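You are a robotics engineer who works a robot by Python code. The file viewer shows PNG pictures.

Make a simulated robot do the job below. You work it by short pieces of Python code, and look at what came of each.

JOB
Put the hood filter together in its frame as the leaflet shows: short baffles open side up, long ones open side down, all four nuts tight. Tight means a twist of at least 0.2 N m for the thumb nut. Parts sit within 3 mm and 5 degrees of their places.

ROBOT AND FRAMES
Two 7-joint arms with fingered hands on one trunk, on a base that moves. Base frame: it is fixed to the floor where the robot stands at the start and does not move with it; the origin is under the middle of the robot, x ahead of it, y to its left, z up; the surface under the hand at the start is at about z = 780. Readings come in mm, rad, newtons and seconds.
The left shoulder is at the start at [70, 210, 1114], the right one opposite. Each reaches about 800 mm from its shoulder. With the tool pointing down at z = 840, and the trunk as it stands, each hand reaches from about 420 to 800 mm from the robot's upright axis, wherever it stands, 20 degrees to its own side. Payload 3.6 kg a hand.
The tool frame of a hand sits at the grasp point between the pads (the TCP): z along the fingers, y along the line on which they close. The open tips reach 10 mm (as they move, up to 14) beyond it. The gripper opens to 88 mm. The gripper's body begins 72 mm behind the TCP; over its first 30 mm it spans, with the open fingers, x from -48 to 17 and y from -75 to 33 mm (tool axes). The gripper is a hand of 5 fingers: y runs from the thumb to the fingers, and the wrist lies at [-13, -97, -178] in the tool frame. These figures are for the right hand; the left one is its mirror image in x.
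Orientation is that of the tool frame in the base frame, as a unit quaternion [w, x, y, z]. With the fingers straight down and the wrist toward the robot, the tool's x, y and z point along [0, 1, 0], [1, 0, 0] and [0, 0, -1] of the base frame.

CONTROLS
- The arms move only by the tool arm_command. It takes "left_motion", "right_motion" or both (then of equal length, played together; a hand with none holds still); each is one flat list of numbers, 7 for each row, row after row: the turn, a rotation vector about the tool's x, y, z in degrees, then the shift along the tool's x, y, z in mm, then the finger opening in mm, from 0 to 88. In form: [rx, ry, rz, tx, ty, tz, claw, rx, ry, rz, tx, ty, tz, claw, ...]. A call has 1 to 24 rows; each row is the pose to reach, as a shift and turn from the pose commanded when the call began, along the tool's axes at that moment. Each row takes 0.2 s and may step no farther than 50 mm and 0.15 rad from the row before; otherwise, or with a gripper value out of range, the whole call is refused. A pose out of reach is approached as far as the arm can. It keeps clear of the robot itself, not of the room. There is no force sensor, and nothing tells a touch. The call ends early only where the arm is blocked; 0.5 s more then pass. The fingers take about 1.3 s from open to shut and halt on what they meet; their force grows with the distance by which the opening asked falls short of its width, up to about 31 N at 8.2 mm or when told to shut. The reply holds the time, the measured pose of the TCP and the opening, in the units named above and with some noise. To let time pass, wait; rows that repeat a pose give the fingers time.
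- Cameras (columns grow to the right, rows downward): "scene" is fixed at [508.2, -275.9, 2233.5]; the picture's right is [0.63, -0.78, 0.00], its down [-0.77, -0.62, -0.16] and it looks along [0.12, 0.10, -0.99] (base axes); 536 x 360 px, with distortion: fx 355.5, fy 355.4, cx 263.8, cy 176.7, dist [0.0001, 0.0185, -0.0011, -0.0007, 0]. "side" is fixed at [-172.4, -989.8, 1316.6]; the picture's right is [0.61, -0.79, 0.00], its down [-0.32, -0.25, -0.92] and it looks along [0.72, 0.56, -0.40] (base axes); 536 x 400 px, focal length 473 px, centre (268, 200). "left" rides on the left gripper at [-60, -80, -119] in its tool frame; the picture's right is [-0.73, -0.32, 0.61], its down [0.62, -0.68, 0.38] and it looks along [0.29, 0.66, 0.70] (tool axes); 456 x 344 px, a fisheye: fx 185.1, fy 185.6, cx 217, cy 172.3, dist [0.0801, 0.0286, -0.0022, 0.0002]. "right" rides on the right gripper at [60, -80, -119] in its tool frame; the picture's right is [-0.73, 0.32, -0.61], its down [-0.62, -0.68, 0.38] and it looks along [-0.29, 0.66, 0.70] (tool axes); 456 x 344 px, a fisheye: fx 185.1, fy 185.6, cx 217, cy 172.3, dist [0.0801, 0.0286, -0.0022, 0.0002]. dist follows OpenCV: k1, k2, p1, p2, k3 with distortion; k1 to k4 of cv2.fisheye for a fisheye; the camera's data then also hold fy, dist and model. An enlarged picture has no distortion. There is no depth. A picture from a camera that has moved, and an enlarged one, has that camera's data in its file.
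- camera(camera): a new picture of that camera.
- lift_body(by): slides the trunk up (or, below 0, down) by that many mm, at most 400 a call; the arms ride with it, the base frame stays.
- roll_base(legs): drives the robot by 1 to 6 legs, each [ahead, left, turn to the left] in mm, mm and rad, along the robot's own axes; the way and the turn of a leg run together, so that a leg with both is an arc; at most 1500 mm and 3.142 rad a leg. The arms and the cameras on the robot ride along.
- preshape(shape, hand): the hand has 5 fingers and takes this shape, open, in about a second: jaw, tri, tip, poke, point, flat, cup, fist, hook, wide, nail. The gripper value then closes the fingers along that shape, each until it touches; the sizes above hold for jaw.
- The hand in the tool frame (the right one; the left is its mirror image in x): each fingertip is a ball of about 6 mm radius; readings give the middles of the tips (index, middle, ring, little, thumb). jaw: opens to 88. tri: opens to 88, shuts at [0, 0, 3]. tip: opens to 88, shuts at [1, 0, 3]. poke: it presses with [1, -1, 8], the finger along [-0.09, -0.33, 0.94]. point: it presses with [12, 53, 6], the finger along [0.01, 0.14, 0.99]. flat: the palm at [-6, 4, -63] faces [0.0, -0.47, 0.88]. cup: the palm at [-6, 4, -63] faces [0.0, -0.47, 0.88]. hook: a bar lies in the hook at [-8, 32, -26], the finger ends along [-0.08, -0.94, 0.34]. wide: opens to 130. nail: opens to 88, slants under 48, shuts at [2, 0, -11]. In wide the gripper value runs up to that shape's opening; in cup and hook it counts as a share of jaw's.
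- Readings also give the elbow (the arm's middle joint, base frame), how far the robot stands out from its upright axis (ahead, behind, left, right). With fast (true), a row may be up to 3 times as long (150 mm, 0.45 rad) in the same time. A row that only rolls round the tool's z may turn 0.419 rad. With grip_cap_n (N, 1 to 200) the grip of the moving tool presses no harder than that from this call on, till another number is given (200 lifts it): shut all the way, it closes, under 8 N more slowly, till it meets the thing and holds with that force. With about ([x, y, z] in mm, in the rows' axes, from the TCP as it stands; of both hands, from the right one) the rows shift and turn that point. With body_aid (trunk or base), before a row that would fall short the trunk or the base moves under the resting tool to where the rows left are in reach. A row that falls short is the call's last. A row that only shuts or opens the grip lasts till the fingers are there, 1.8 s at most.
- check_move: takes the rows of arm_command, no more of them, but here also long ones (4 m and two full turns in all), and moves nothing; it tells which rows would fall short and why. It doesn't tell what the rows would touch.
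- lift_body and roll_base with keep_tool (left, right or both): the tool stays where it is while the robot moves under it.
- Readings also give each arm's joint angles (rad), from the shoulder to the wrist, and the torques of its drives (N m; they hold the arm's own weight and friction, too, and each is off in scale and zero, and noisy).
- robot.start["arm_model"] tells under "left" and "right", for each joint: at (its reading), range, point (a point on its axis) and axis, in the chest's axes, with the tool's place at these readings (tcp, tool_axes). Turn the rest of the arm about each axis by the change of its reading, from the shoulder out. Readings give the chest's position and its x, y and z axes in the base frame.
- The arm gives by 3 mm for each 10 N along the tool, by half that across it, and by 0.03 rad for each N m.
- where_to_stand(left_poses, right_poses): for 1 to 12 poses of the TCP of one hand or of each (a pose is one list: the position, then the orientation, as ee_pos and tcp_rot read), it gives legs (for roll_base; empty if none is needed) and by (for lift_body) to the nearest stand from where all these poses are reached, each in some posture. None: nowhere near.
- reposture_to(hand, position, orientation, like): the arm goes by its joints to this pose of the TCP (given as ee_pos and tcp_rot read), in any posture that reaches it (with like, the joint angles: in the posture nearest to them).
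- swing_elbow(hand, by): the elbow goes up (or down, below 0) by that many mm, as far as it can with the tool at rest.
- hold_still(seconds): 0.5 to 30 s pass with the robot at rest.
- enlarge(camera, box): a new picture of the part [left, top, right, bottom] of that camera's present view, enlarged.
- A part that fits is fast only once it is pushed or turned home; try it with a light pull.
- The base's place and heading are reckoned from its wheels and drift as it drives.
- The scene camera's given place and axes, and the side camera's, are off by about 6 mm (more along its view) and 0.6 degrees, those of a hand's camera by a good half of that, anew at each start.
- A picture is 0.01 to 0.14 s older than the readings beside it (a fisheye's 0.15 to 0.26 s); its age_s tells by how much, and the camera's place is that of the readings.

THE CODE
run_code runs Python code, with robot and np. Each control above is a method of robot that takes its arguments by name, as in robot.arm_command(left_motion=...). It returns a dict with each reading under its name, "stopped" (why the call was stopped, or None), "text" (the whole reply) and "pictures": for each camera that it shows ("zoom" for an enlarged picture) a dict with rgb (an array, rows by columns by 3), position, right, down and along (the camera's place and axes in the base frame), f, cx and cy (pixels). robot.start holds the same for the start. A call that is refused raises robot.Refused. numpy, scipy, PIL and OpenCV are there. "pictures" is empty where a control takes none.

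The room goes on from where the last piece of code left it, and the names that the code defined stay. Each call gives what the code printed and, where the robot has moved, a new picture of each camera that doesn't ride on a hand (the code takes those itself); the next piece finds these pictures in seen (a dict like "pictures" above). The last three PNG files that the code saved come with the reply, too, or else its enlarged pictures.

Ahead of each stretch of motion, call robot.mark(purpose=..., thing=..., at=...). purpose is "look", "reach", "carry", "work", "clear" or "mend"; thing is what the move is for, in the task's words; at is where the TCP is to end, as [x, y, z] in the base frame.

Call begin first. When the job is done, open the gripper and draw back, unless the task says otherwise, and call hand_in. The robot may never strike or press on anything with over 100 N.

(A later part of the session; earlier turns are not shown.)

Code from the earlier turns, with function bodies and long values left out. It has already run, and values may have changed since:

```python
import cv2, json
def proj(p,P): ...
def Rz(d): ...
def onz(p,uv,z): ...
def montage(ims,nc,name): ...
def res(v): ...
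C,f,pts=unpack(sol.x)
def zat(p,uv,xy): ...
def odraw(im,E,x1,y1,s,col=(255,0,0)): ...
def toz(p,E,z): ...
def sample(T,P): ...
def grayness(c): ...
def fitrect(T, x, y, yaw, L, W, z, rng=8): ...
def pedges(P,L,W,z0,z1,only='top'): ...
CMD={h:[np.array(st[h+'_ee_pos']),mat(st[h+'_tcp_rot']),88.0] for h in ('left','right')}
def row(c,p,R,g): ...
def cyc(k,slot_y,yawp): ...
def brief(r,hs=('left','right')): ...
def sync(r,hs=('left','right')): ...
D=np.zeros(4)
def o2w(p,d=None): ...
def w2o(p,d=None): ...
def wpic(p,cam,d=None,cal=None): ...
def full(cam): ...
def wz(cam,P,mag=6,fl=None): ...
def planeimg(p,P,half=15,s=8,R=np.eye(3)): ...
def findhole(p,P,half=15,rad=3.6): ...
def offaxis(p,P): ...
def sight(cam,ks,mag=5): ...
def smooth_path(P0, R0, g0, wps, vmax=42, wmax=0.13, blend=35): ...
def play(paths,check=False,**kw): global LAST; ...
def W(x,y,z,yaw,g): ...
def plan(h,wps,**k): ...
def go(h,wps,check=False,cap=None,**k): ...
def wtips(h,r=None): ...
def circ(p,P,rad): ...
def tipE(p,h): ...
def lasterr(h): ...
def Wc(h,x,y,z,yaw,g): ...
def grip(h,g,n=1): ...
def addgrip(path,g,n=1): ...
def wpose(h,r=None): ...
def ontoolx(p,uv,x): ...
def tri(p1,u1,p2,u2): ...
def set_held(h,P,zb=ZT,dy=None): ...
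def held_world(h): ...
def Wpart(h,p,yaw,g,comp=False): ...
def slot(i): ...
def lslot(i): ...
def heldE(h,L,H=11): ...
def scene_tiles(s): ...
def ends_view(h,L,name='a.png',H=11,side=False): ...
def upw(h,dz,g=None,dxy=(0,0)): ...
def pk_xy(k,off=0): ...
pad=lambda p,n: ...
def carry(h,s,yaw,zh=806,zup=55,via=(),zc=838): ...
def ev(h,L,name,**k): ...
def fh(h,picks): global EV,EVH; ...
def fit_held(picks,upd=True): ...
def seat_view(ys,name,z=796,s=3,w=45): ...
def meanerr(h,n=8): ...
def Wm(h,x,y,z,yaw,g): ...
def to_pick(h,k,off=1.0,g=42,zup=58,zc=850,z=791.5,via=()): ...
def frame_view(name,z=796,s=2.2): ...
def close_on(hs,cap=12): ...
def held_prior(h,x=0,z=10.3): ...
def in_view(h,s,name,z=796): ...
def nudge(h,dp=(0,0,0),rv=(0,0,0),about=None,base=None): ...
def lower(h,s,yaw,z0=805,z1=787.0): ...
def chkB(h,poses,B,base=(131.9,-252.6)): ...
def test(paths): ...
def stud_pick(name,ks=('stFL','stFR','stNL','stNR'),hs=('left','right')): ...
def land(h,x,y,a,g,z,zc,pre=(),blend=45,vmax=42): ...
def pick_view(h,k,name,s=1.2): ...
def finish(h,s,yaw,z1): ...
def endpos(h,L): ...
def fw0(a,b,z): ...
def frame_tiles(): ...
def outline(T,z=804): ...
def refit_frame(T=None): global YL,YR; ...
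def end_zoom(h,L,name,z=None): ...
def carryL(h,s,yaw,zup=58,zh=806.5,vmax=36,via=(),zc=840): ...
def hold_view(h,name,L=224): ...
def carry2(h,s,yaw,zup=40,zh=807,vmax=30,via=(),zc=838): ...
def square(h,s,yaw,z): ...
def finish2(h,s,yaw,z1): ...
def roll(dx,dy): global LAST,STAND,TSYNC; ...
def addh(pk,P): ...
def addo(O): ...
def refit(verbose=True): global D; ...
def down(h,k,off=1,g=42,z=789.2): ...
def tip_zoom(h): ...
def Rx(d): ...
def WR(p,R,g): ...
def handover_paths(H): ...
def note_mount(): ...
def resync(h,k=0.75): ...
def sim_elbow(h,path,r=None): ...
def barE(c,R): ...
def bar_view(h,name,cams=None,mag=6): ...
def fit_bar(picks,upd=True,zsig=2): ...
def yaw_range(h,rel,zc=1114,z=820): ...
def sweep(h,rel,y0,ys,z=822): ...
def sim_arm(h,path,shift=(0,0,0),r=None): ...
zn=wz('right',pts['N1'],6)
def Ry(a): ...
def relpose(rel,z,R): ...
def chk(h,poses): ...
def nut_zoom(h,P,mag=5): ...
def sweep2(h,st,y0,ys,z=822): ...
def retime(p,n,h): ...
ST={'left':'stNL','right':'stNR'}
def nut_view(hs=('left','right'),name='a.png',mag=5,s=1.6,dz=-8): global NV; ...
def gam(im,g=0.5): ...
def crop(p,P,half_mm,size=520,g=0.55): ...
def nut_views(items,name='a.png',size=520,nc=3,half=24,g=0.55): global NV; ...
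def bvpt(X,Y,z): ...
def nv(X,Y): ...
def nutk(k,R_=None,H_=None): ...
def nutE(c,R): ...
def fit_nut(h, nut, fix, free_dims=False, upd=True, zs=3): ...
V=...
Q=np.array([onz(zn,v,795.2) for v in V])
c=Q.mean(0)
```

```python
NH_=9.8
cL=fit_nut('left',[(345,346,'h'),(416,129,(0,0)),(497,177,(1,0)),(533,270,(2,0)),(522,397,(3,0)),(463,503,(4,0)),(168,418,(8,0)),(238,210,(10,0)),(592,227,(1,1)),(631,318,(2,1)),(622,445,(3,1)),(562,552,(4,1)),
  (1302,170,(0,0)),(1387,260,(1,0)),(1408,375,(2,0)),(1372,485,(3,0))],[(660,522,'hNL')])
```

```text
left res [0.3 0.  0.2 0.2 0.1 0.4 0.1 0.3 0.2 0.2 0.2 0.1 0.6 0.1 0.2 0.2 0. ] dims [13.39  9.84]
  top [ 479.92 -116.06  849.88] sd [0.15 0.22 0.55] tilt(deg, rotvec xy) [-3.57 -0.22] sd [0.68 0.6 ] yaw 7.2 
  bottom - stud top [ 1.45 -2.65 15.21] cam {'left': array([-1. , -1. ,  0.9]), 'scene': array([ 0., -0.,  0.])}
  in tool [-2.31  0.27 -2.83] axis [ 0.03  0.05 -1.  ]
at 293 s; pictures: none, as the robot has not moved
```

```python
def nut_to(h,gap,kt=1.0,g=0):
    b,R=held_world(h); ax=R[:,2]; rv=np.degrees(np.cross(ax,[0,0,1]))*kt
    d=pts[ST[h]]+[0,0,gap]-b; p,Rr,_=nudge(h,Rz(-D[3])@d,rv,about=b-(wpose(h)[0]-o2w(CMD[h][0]))); return (p,Rr,g)
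pl=plan('left',[nut_to('left',3,0.8)],vmax=7); pr=plan('right',[nut_to('right',3,0.8)],vmax=7)
n=max(len(pl),len(pr)); print(len(pl),len(pr))
r=play({'left':retime(pl,n,'left'),'right':retime(pr,n,'right')},grip_cap_n=7)
print(r['left_fingertips'],r['right_fingertips'])
nut_views([('left','left'),('right','right'),('scene','left'),('side','right')],size=700,nc=2,half=24)
```

```text
4 4
left t=294.3 rows=4 world [ 474.92 -111.65  835.44] err [-1.16 -2.    1.55] rot [-0.09 -0.54 -0.24] w 17.9
right t=294.3 rows=4 world [ 476.59 -477.68  835.34] err [ 0.42 -3.58 -0.65] rot [-0.01  0.23 -0.44] w 18.7
[[-7.9, 15.2, 2.6], [8.2, 12.3, 3.2], [20.8, -4.1, -54.8], [30.4, -4.8, -58.9], [-0.8, -17.4, 3.3]] [[6.5, 10.5, 2.9], [-8.0, 16.6, 3.2], [-21.5, -3.4, -55.0], [-31.0, -5.5, -58.6], [0.0, -16.6, 1.7]]
at 294 s; pictures: scene, side, a.png
```

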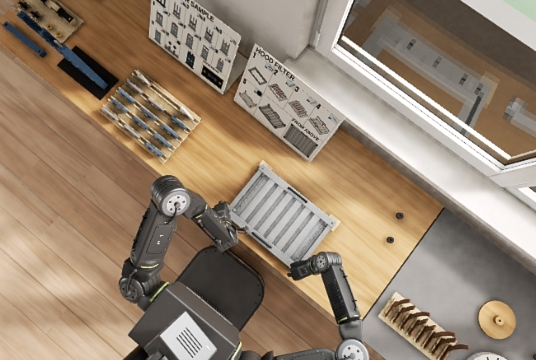

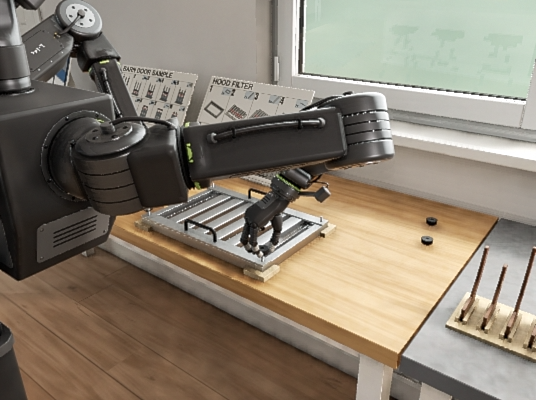

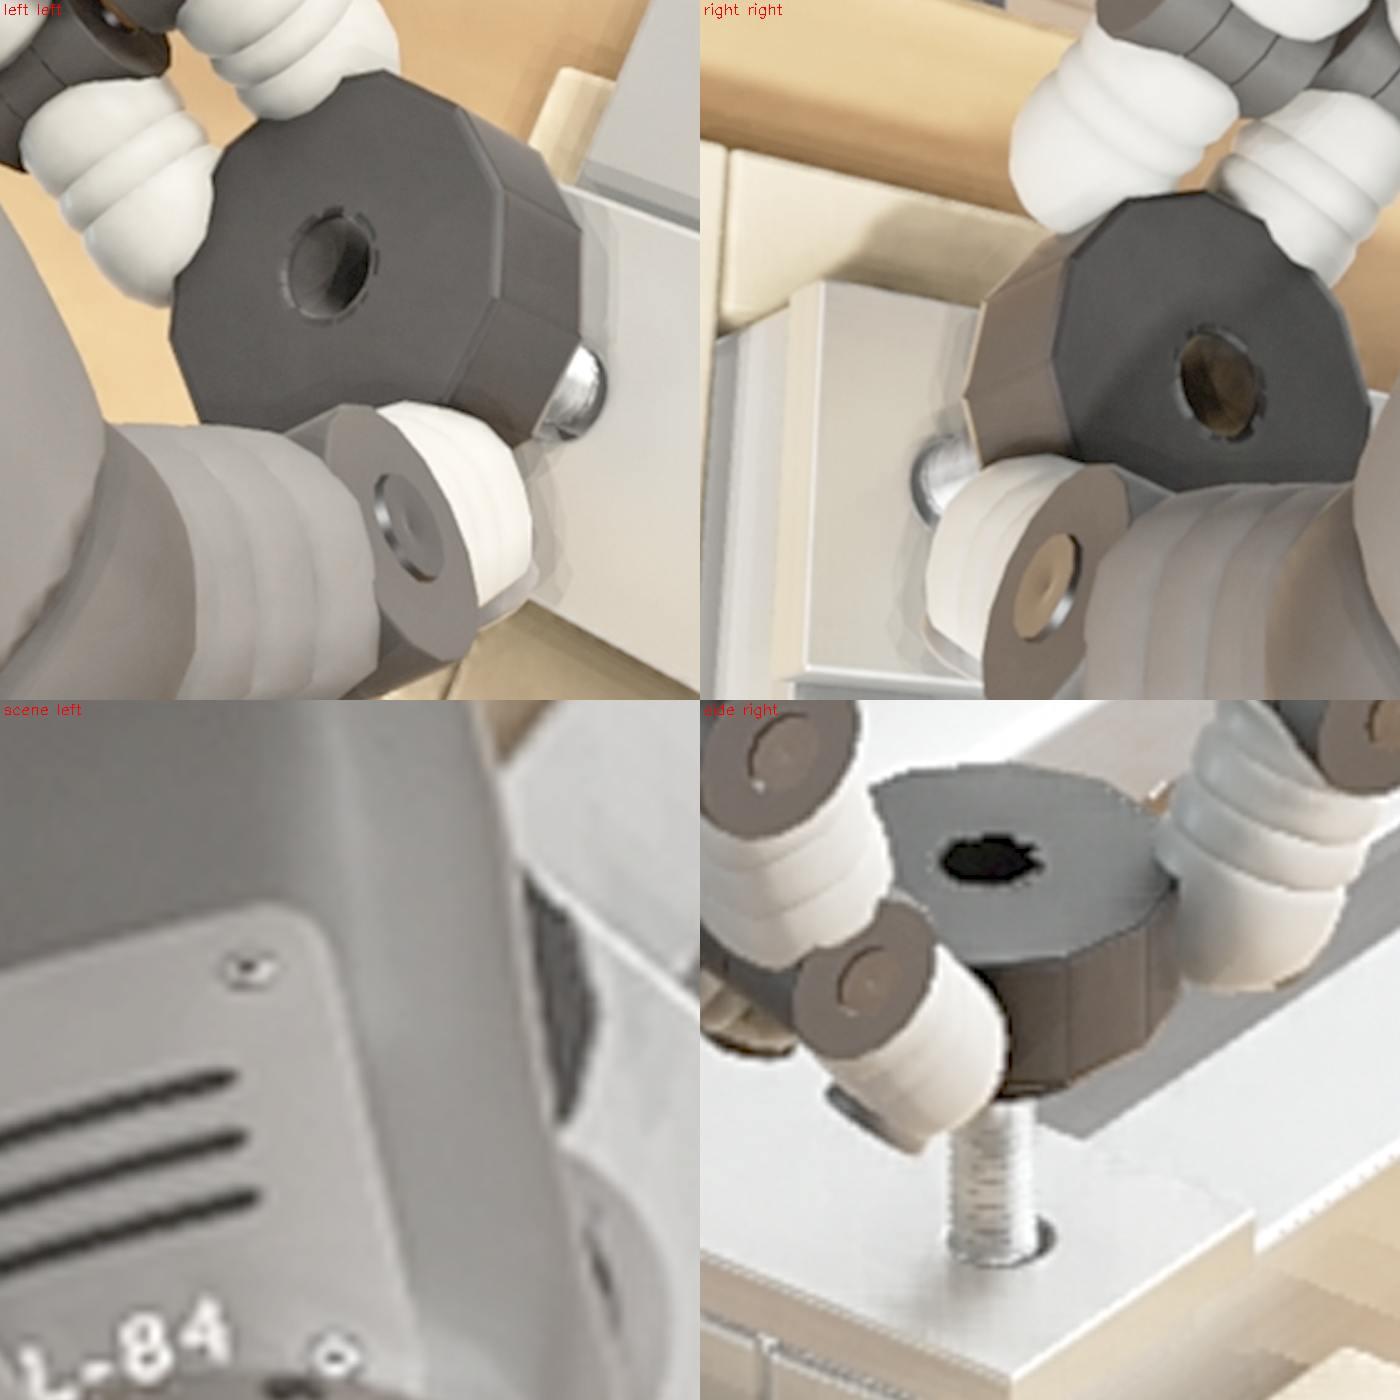

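```python
pts['kNRn']=bvpt(400,234,808); pts['kNRf']=bvpt(493,105,808); print(pts['kNRn'],pts['kNRf'])
cL=fit_nut('left',[(329,265,'h'),(384,69,(0,0)),(463,108,(1,0)),(504,187,(2,0)),(500,298,(3,0)),(451,395,(4,0)),(168,338,(8,0)),(224,145,(10,0)),(541,151,(1,1)),(582,228,(2,1)),(581,340,(3,1)),(532,437,(4,1)),
  (556,915,(1,0)),(581,1018,(2,0)),(574,918,(1,1)),(598,1018,(2,1)),(574,1118,(3,1))],[(562,389,'hNL')])
cR=fit_nut('right',[(1221,382,'h'),(1052,357,(0,0)),(1069,258,(1,0)),(1130,198,(2,0)),(1205,191,(3,0)),(1335,310,(5,0)),(1371,410,(6,0)),(963,402,(0,1)),(985,302,(1,1)),
  (991,859,'h'),(905,770,(0,0)),(1012,763,(1,0)),(1110,782,(2,0)),(1147,927,(5,0)),(1062,960,(6,0)),(1067,1083,(6,1)),(1147,1045,(5,1))],
  [(957,481,'hNR'),(822,283,'kNRn'),(806,668,'kNRf'),(1003,1240,'hNR'),(1010,1378,'kNRn'),(1255,1212,'kNRf')])
```

```text
[ 466.81 -482.49  808.  ] [ 494.18 -481.61  808.  ]
left res [0.1 0.1 0.3 0.1 0.  0.5 0.1 0.2 0.2 0.2 0.2 0.  0.3 0.6 0.3 0.  0.1 0.3] dims [13.38  9.83]
  top [ 478.91 -113.52  835.69] sd [0.33 0.59 0.86] tilt(deg, rotvec xy) [ 1.8  -0.11] sd [0.61 0.61] yaw 10.7 
  bottom - stud top [0.42 1.18 0.99] cam {'left': array([-0.2,  0.9,  1.2]), 'scene': array([ 0.6, -0.2,  0. ])}
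  in tool [-4.34  0.78 -0.31] axis [ 0.01  0.02 -1.  ]
right res [0.1 0.1 0.  0.2 0.1 0.4 0.1 0.3 0.1 0.3 0.5 0.1 0.4 0.1 0.3 0.1 0.1 0.6 0.3 0.6 0.2 0.3 0.5] dims [13.38  9.88]
  top [ 479.49 -470.33  838.4 ] sd [0.14 0.17 0.18] tilt(deg, rotvec xy) [ 1.02 -1.98] sd [0.41 0.53] yaw -88.5 
  bottom - stud top [0.41 0.17 3.71] cam {'right': array([ 0.6, -0.2,  0.8]), 'side': array([0.2, 0.7, 0.1])}
  in tool [-7.94  0.56 -2.88] axis [ 0.01  0.03 -1.  ]
at 294 s; pictures: none, as the robot has not moved
```

```python
def seq(h,dxy,dzs,rv=(0,0,0)):
    b,R=held_world(h); ab=b-(wpose(h)[0]-o2w(CMD[h][0]))
    return [nudge(h,(dxy[0],dxy[1],dz),rv,about=ab) for dz in dzs]
pl=seq('left',(-0.4,-0.9),[0,-1,-2.5,-3.5,-4.2]); pr=seq('right',(-0.4,-0.2),[-1,-2.7,-4.2,-5.4,-6.2],(-0.5,1,0))
r=play({'left':pl,'right':pr})
print(r['left_fingertips'],r['right_fingertips'],r['left_joint torques'],r['right_joint torques'])
nut_views([('left','left'),('right','right'),('side','left'),('side','right')],size=700,nc=2,half=24)
```

```text
left t=295.7 rows=5 world [ 477.31 -113.07  829.74] err [ 1.64 -2.5   0.05] rot [-0.09 -0.54 -0.24] w 18.1
right t=295.7 rows=5 world [ 476.11 -476.37  830.94] err [ 0.13 -2.18  1.03] rot [-0.07  0.1  -0.43] w 20.1
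[[-6.7, 15.9, 3.4], [7.3, 13.4, 4.3], [20.8, -4.1, -54.8], [30.4, -4.8, -58.9], [-0.4, -17.3, 1.5]] [[6.6, 11.0, 1.9], [-7.2, 15.8, 3.3], [-20.7, -3.8, -53.5], [-29.6, -4.9, -57.4], [0.0, -16.6, 1.7]] [10.54, 0.29, 2.99, -0.53, -0.2, -0.46, -0.02] [11.4, -1.72, 5.46, -0.31, 0.36, -0.21, -0.02]
at 296 s; pictures: scene, side, a.png
```

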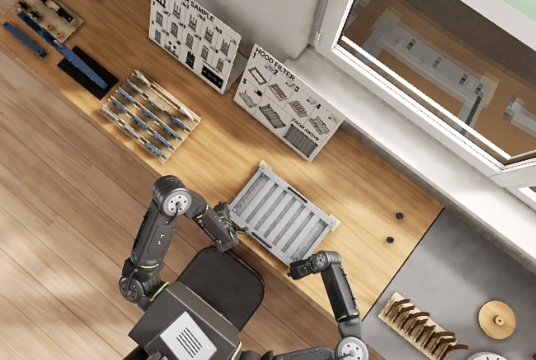

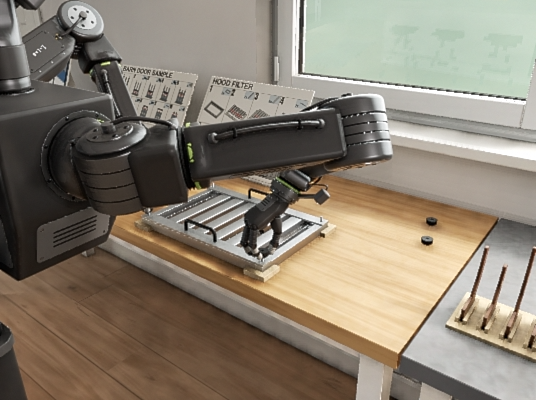

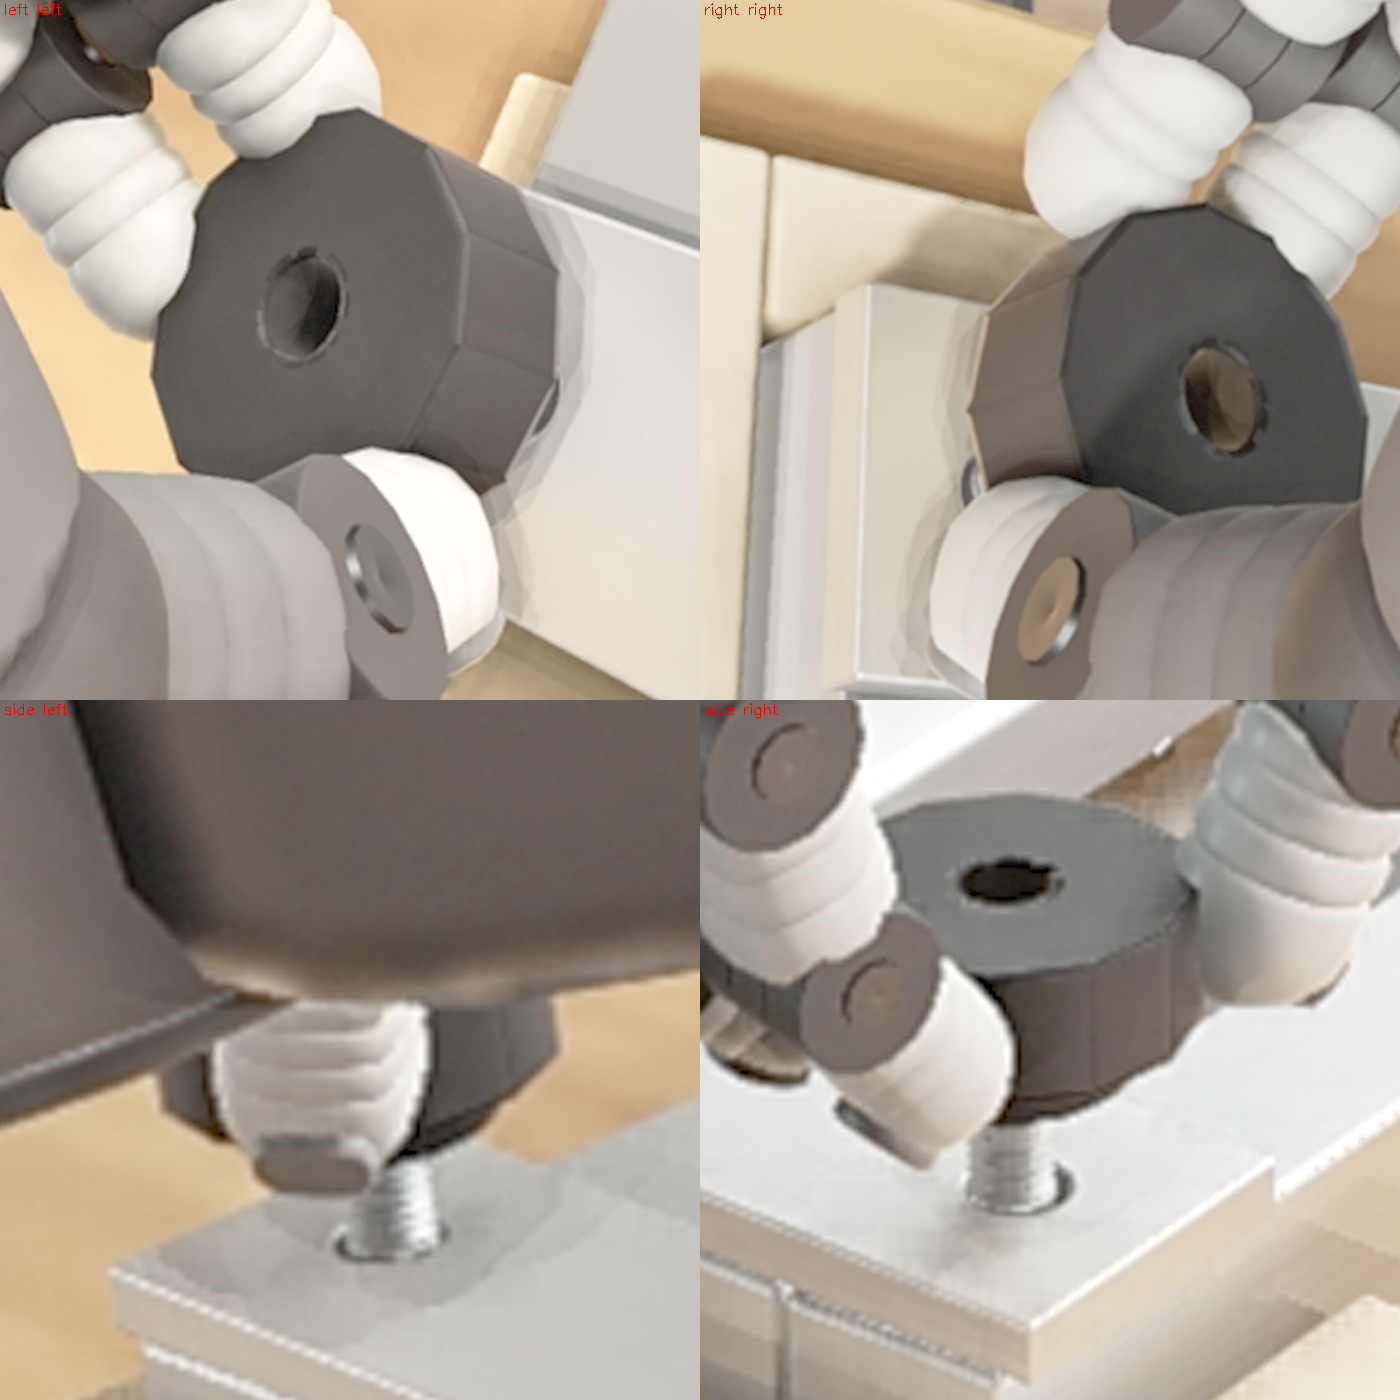

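```python
def nut_overlay(res,name='b.png'):
    ims=[]; S=NV['size']
    for p,u0,v0,sc,h in NV['v']:
        im=gam(cv2.warpAffine(p['rgb'],np.array([[sc,0,-u0*sc],[0,sc,-v0*sc]]),(S,S),flags=cv2.INTER_CUBIC),.55).copy()
        if h in res:
            c,R=res[h]; E=nutE(c,R)+[(c+R@nutk((i,1)),c+R@nutk((i+1,1))) for i in range(12)]
            st=pts[ST[h]]; E2=[(st,st-[0,0,13])]+[(st+[3*np.cos(t),3*np.sin(t),-13],st+[3*np.cos(t+.5),3*np.sin(t+.5),-13]) for t in np.arange(0,6.3,.5)]
            for EE,col in((E,(255,0,0)),(E2,(0,0,255))):
                for a,b in EE:
                    ua=(proj(p,a)-[u0,v0])*sc; ub=(proj(p,b)-[u0,v0])*sc; cv2.line(im,tuple(int(round(x)) for x in ua),tuple(int(round(x)) for x in ub),col,1)
        ims.append(im)
    montage(ims,NV['nc'],name)
cL=fit_nut('left',[(302,306,'h'),(357,108,(0,0)),(432,147,(1,0)),(469,233,(2,0)),(463,345,(3,0)),(417,440,(4,0)),(151,377,(8,0)),(200,198,(10,0)),(516,187,(1,1)),(558,271,(2,1)),(556,377,(3,1)),(504,482,(4,1))],[])
cR=fit_nut('right',[(1224,397,'h'),(1060,379,(0,0)),(1077,277,(1,0)),(1132,213,(2,0)),(1205,202,(3,0)),(1332,318,(5,0)),(1368,420,(6,0)),(968,412,(0,1)),(986,314,(1,1)),
  (1010,882,'h'),(1093,978,(6,0)),(1172,935,(5,0)),(1094,1100,(6,1)),(1172,1058,(5,1))],
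  [(872,284,'kNRn'),(858,677,'kNRf'),(1021,1188,'hNR'),(1029,1327,'kNRn'),(1275,1160,'kNRf')])
nut_overlay({'left':cL,'right':cR})
```

```text
left res [0.1 0.1 0.2 0.1 0.2 0.5 0.1 0.9 0.1 0.  0.1 0.2] dims [13.38  9.82]
  top [ 478.5  -115.24  831.58] sd [1.26 1.34 1.28] tilt(deg, rotvec xy) [-0.63 -2.15] sd [0.61 0.7 ] yaw 9.4 
  bottom - stud top [ 0.49 -1.12 -3.11] cam {'left': array([-0.1,  0. ,  0. ])}
  in tool [-2.18 -1.   -1.94] axis [ 0.06  0.03 -1.  ]
right res [0.1 0.1 0.1 0.1 0.1 0.4 0.1 0.  0.1 0.2 0.4 0.2 0.4 0.2 0.1 0.6 0.3 0.4 0.4] dims [13.38  9.84]
  top [ 479.26 -470.45  832.79] sd [0.15 0.19 0.21] tilt(deg, rotvec xy) [-1.73  0.11] sd [0.56 0.69] yaw -86.1 
  bottom - stud top [-0.32 -0.6  -1.9 ] cam {'right': array([-1.4, -1. ,  0.4]), 'side': array([0.2, 0.6, 0. ])}
  in tool [-6.72 -0.27 -1.81] axis [-0.04  0.03 -1.  ]
at 296 s; pictures: b.png
```

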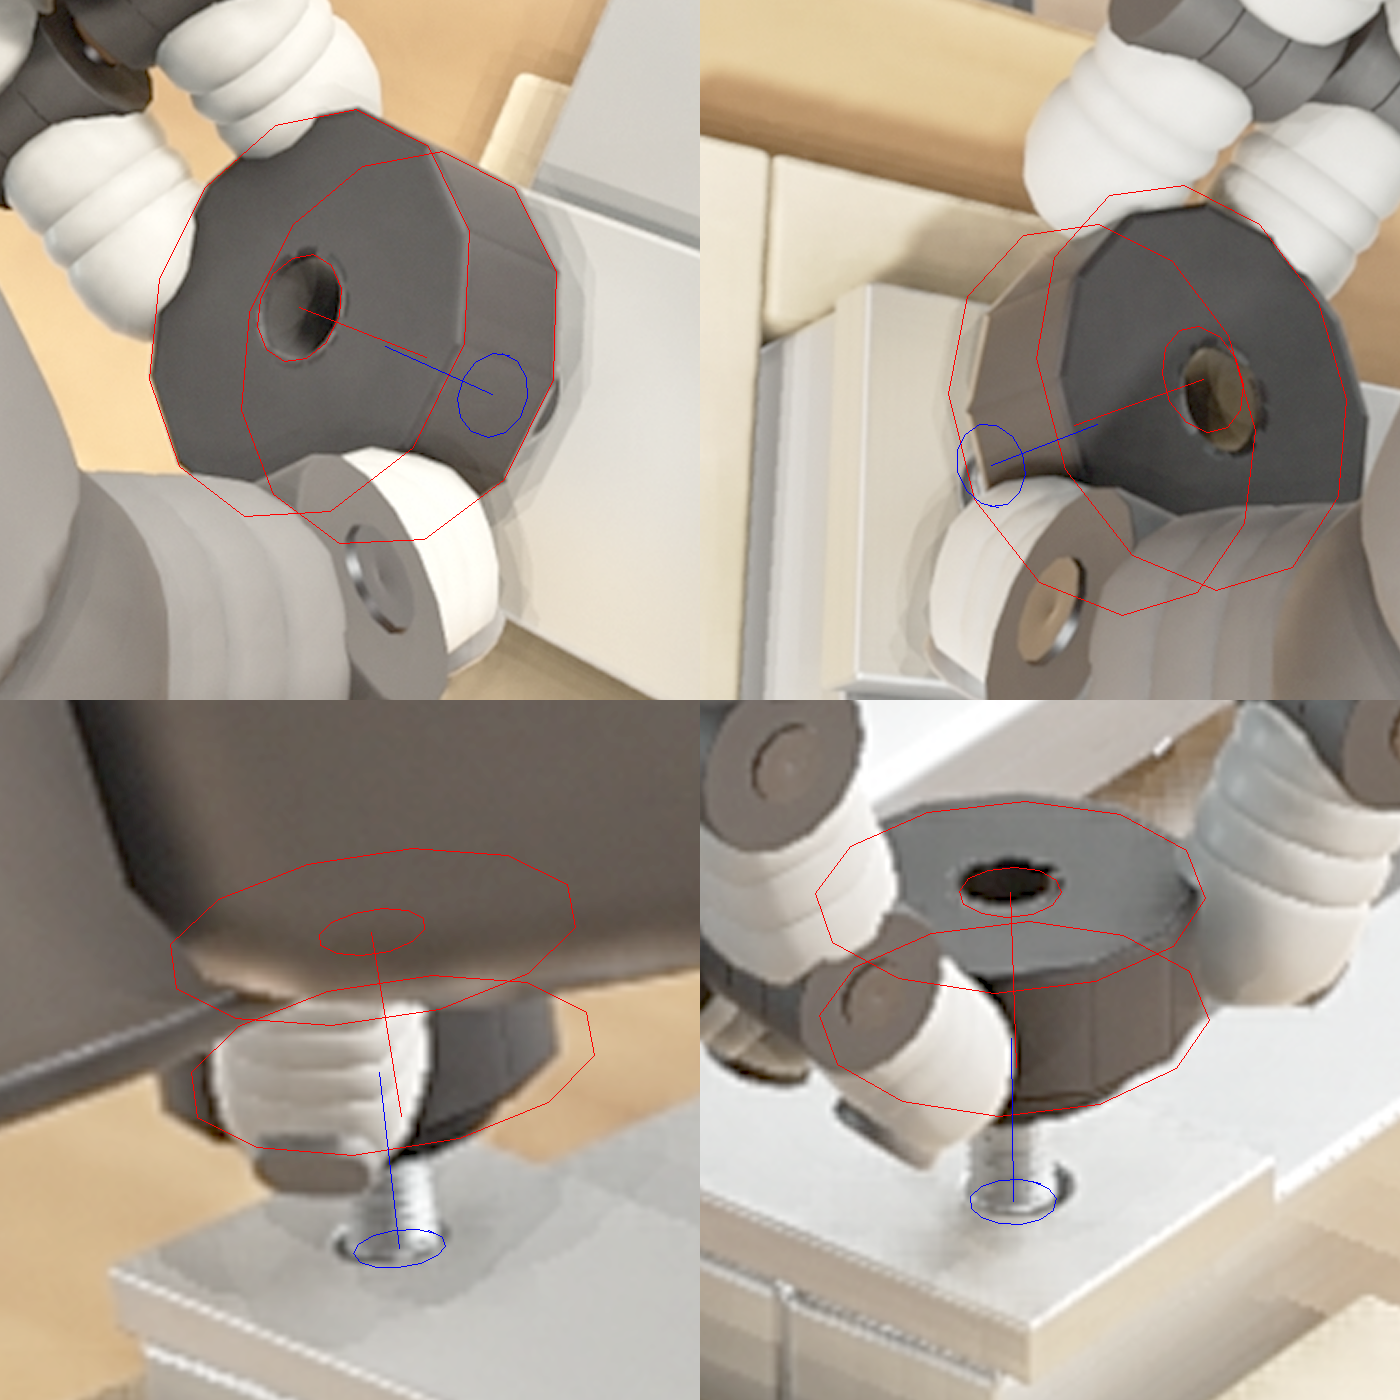

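```python
def twist_path(h,ang,dz,ctool,g,step=8.4,dxy=(0,0),base=None):
    p0,R0,_=base or CMD[h]; c=p0+R0@np.array(ctool,float); N=1
    while True:
        v=np.minimum(1,np.minimum((np.arange(N)+1)/1.8,(N-np.arange(N))/1.8))
        if v.sum()*step>=abs(ang): break
        N+=1
    u=np.cumsum(v)/v.sum(); out=[]
    for i,t in enumerate(u):
        Q=Rz(ang*t); k=min(1,(i+1)/2); out.append((c+Q@(p0-c)+[dxy[0]*k,dxy[1]*k,dz*t],Q@R0,g))
    return out
CT={'left':[-3.5,0,5],'right':[-7.3,0.2,5]}
robot.mark(purpose='work',thing='thumb nuts on the near studs',at=[479,-114,829])
pl=twist_path('left',-105,-1.5,CT['left'],0,dxy=(0.6,-0.8)); pr=twist_path('right',-105,-1.5,CT['right'],0)
r=play({'left':pl,'right':pr}); brief(r)
print(r['left_fingertips'],r['right_fingertips'],r['left_joint torques'],r['right_joint torques'])
nut_views([('left','left'),('right','right'),('side','left'),('side','right')],size=700,nc=2,half=24)
```

```text
left t=299.3 rows=14 world [ 481.09 -114.4   828.84] err [-0.44 -3.6   0.65] rot [-0.24 -0.3   0.21] w 18.9
right t=299.3 rows=14 world [ 473.41 -464.75  828.84] err [ 0.38 -1.84  0.43] rot [ 0.39 -0.11 -0.51] w 17.8
t 299.3 stopped None base [82.2, -290.9, 0.028] chest [88.6, -291.8, 1113.3]
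  left [483.8, -109.3, 828.4] ypr [-49.29  -2.64   1.83] w 18.9 q [2.039, 1.079, -2.555, 2.311, 0.763, -0.408, 0.754] elb [296.9, 188.4, 1164.1]
  right [479.4, -459.7, 828.4] ypr [50.02 -1.24 -0.4 ] w 17.8 q [1.677, 1.265, -2.121, 2.351, 0.949, -0.611, 0.482] elb [286.8, -781.0, 1111.2]
[[-7.5, 14.5, 4.0], [6.4, 13.1, 3.3], [20.8, -4.1, -54.8], [30.4, -4.8, -58.9], [-0.4, -17.3, 1.5]] [[7.1, 11.0, 2.8], [-8.7, 14.2, 2.9], [-21.0, -2.4, -54.5], [-31.3, -4.6, -59.6], [-0.3, -17.1, 3.4]] [8.79, -3.57, 4.69, 0.98, -0.14, 0.3, 0.01] [6.41, -2.08, 5.0, 2.52, 0.08, 0.63, 0.12]
at 299 s; pictures: scene, side, a.png
```

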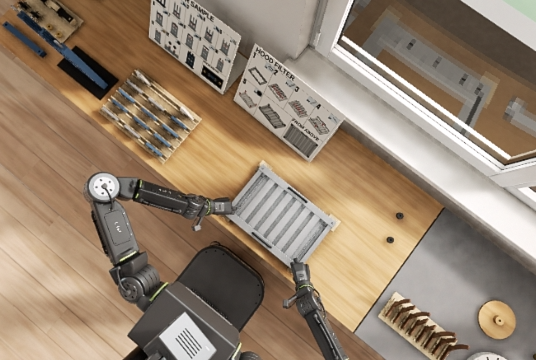

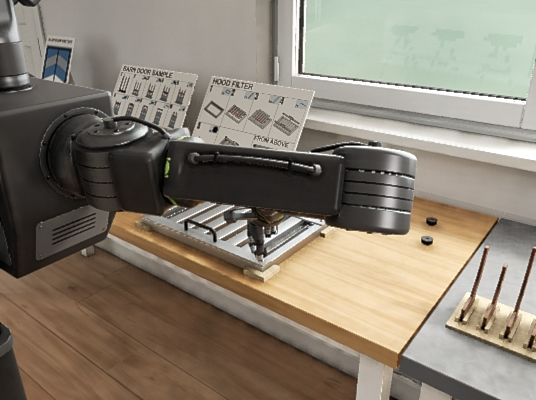

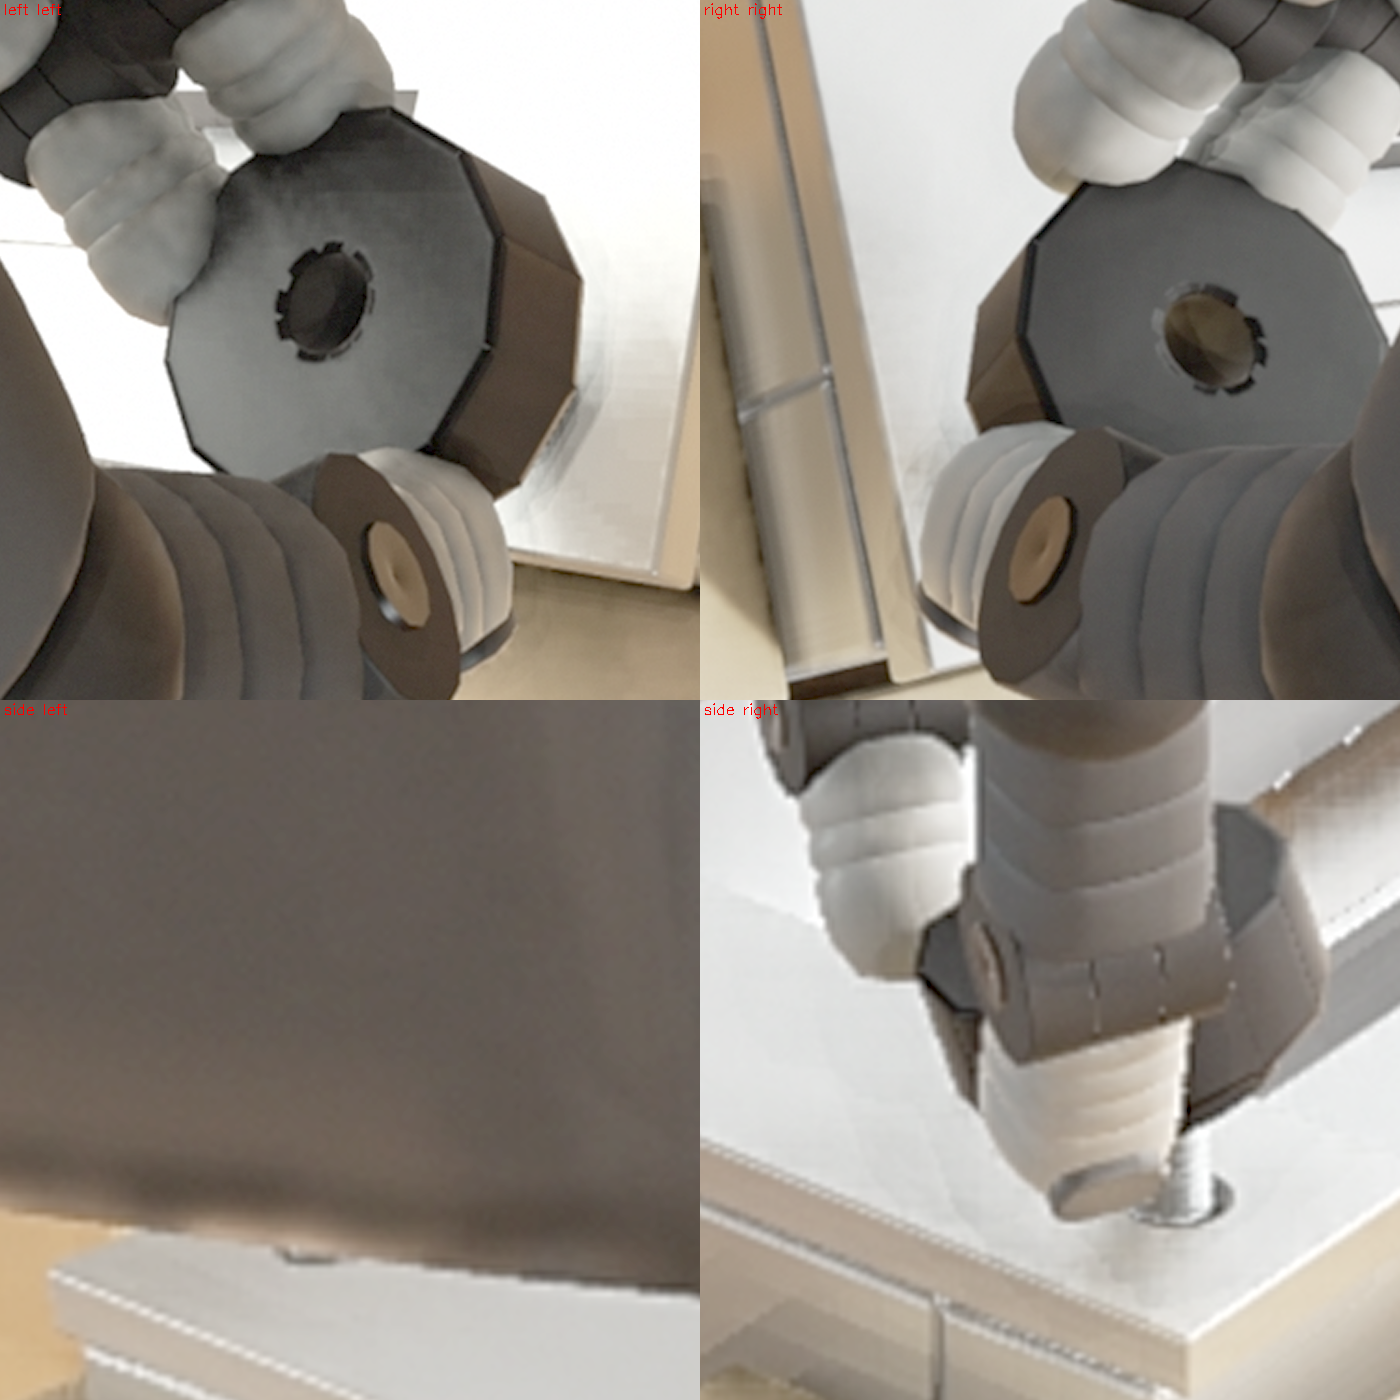

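```python
pts['kNLn']=pts['hNL']+[-13.7,11.3,0]; pts['kNLf']=pts['hNL']+[14.1,11.3,0]
cL=fit_nut('left',[(325,300,'h'),(390,106,(0,0)),(466,149,(1,0)),(503,236,(2,0)),(494,349,(3,0)),(439,447,(4,0)),(164,360,(8,0)),(190,448,(7,0)),(228,177,(10,0)),(545,194,(1,1)),(583,277,(2,1)),(577,388,(3,1)),(523,484,(4,1))],[])
cR=fit_nut('right',[(1211,338,'h'),(1021,338,(0,0)),(1030,243,(1,0)),(1300,210,(4,0)),(1364,295,(5,0)),(1055,420,(11,0)),(966,402,(0,1)),(976,310,(1,1))],[(932,667,'kNRn')])
nut_overlay({'left':cL,'right':cR})
```

```text
left res [0.  0.1 0.1 0.1 0.1 0.1 0.1 0.3 0.3 0.1 0.1 0.1 0.2] dims [13.38  9.88]
  top [ 477.25 -115.74  830.17] sd [1.33 1.26 1.26] tilt(deg, rotvec xy) [ 0.07 -2.82] sd [0.62 0.63] yaw -97.4 
  bottom - stud top [-0.59 -1.46 -4.51] cam {'left': array([-0.2,  0. ,  0. ])}
  in tool [-3.75 -1.39 -1.52] axis [-0.01  0.02 -1.  ]
right res [0.9 0.8 0.7 1.  0.5 0.4 0.1 0.7 0. ] dims [13.38  9.79]
  top [ 474.27 -468.44  834.61] sd [1.29 0.35 1.63] tilt(deg, rotvec xy) [-17.58  -8.89] sd [1.75 1.26] yaw 160.8 
  bottom - stud top [-3.19 -2.29  0.71] cam {'right': array([-1.4,  0.4,  0.1])}
  in tool [-3.09 -2.12 -5.8 ] axis [ 0.3   0.15 -0.94]
at 299 s; pictures: b.png
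```

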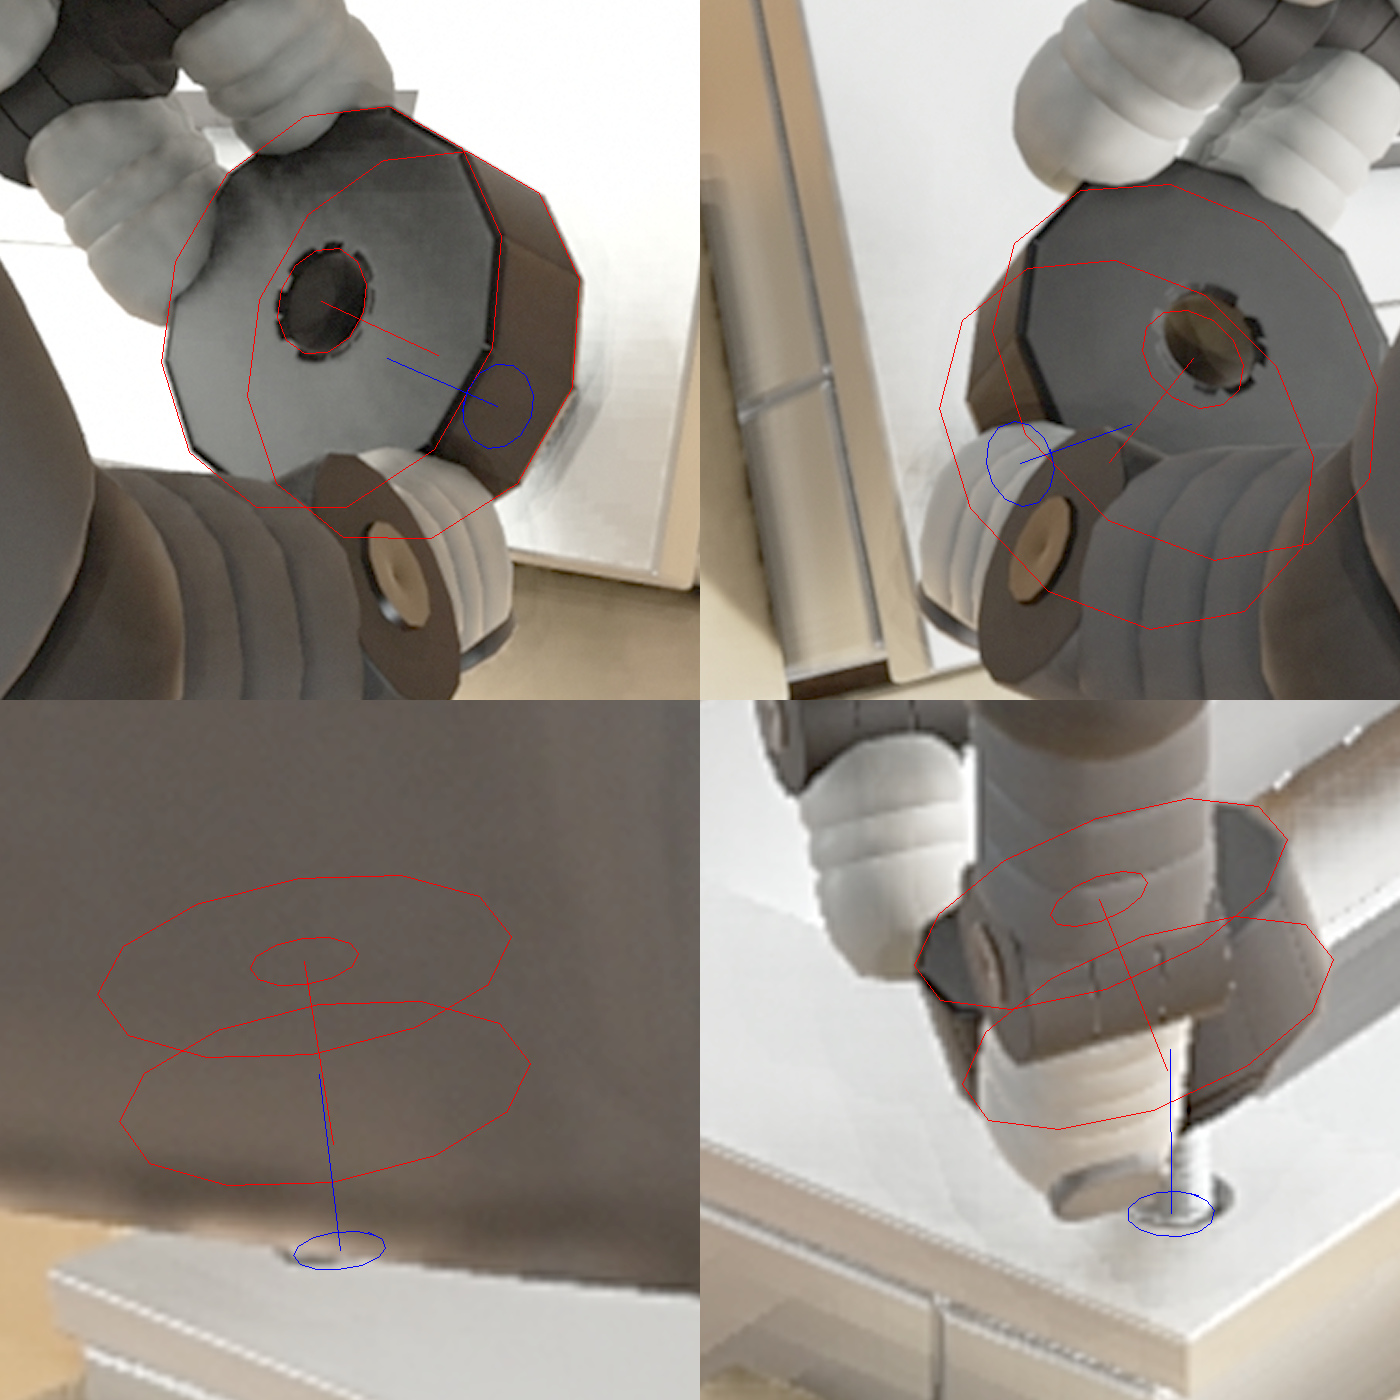

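```python
nut_views([('right','right'),('side','right')],size=780,nc=2,half=23)
for p,u0,v0,sc,h in NV['v'][:1]: pass
sp=wz('scene',pts['stNR']+[0,0,10],6); im,_=crop(sp,pts['stNR']+[0,0,10],30,500); sp2=wz('scene',pts['stNL']+[0,0,10],6); im2,_=crop(sp2,pts['stNL']+[0,0,10],30,500); montage([im2,im],2,'b.png')
```

```text
at 299 s; pictures: a.png, b.png
```

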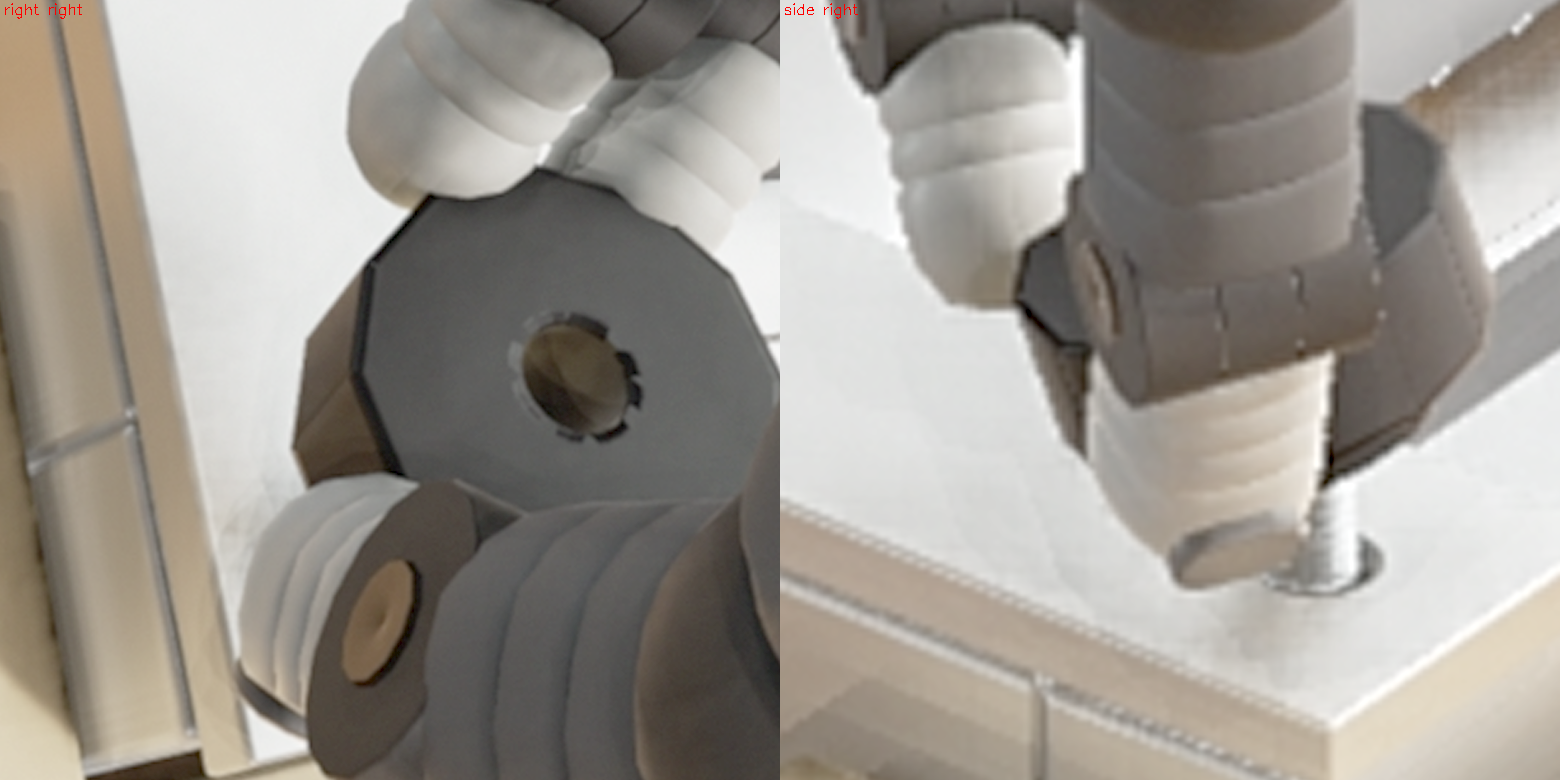

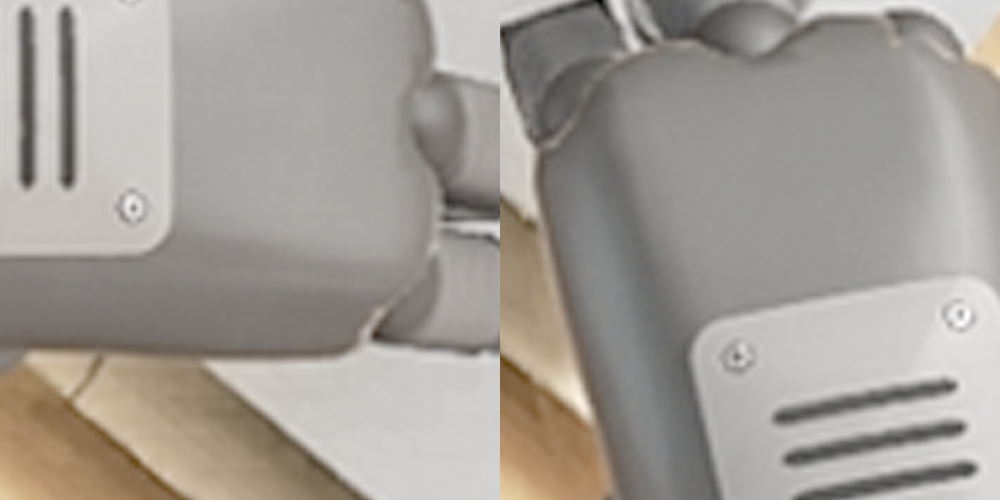

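```python
cR=fit_nut('right',[(575,378,'h'),(352,378,(0,0)),(366,263,(1,0)),(538,168,(3,0)),(730,272,(5,0)),(779,378,(6,0)),(292,450,(0,1)),(305,342,(1,1)),
 (1398,103,(0,0)),(1445,150,(1,0)),(1432,210,(2,0)),(1015,298,(7,0)),(1060,345,(6,0)),(1025,248,(8,0)),(1494,290,(1,1)),(1482,350,(2,1))],
 [(253,762,'kNRn'),(1332,727,'kNRn'),(1323,562,'hNR')])
nut_overlay({'right':cR})
print(wtips('right')[[0,1,4]]-cR[0]); print((wtips('right')[[0,1,4]]-cR[0])@cR[1])
```

```text
right res [0.2 1.  0.6 0.2 1.3 1.3 0.6 0.3 2.2 0.5 2.6 1.9 3.7 1.  1.1 1.6 3.8 0.  0.4] dims [13.37  9.86]
  top [ 473.07 -471.24  834.8 ] sd [1.   0.58 0.74] tilt(deg, rotvec xy) [-11.36  -3.43] sd [1.33 0.87] yaw 157.1 
  bottom - stud top [-5.67 -3.67  0.4 ] cam {'right': array([ 3.9,  0.6, -0.7]), 'side': array([0.4, 0.8, 0.2])}
  in tool [-4.   -5.03 -6.05] axis [ 0.17  0.13 -0.98]
[[  2.15  19.5   -8.58]
 [ 16.24  11.67  -8.5 ]
 [-10.47  -6.66  -9.73]]
[[  6.48 -19.87  -4.68]
 [ -9.4  -18.3   -6.98]
 [  8.38   8.6  -10.21]]
at 299 s; pictures: b.png
```

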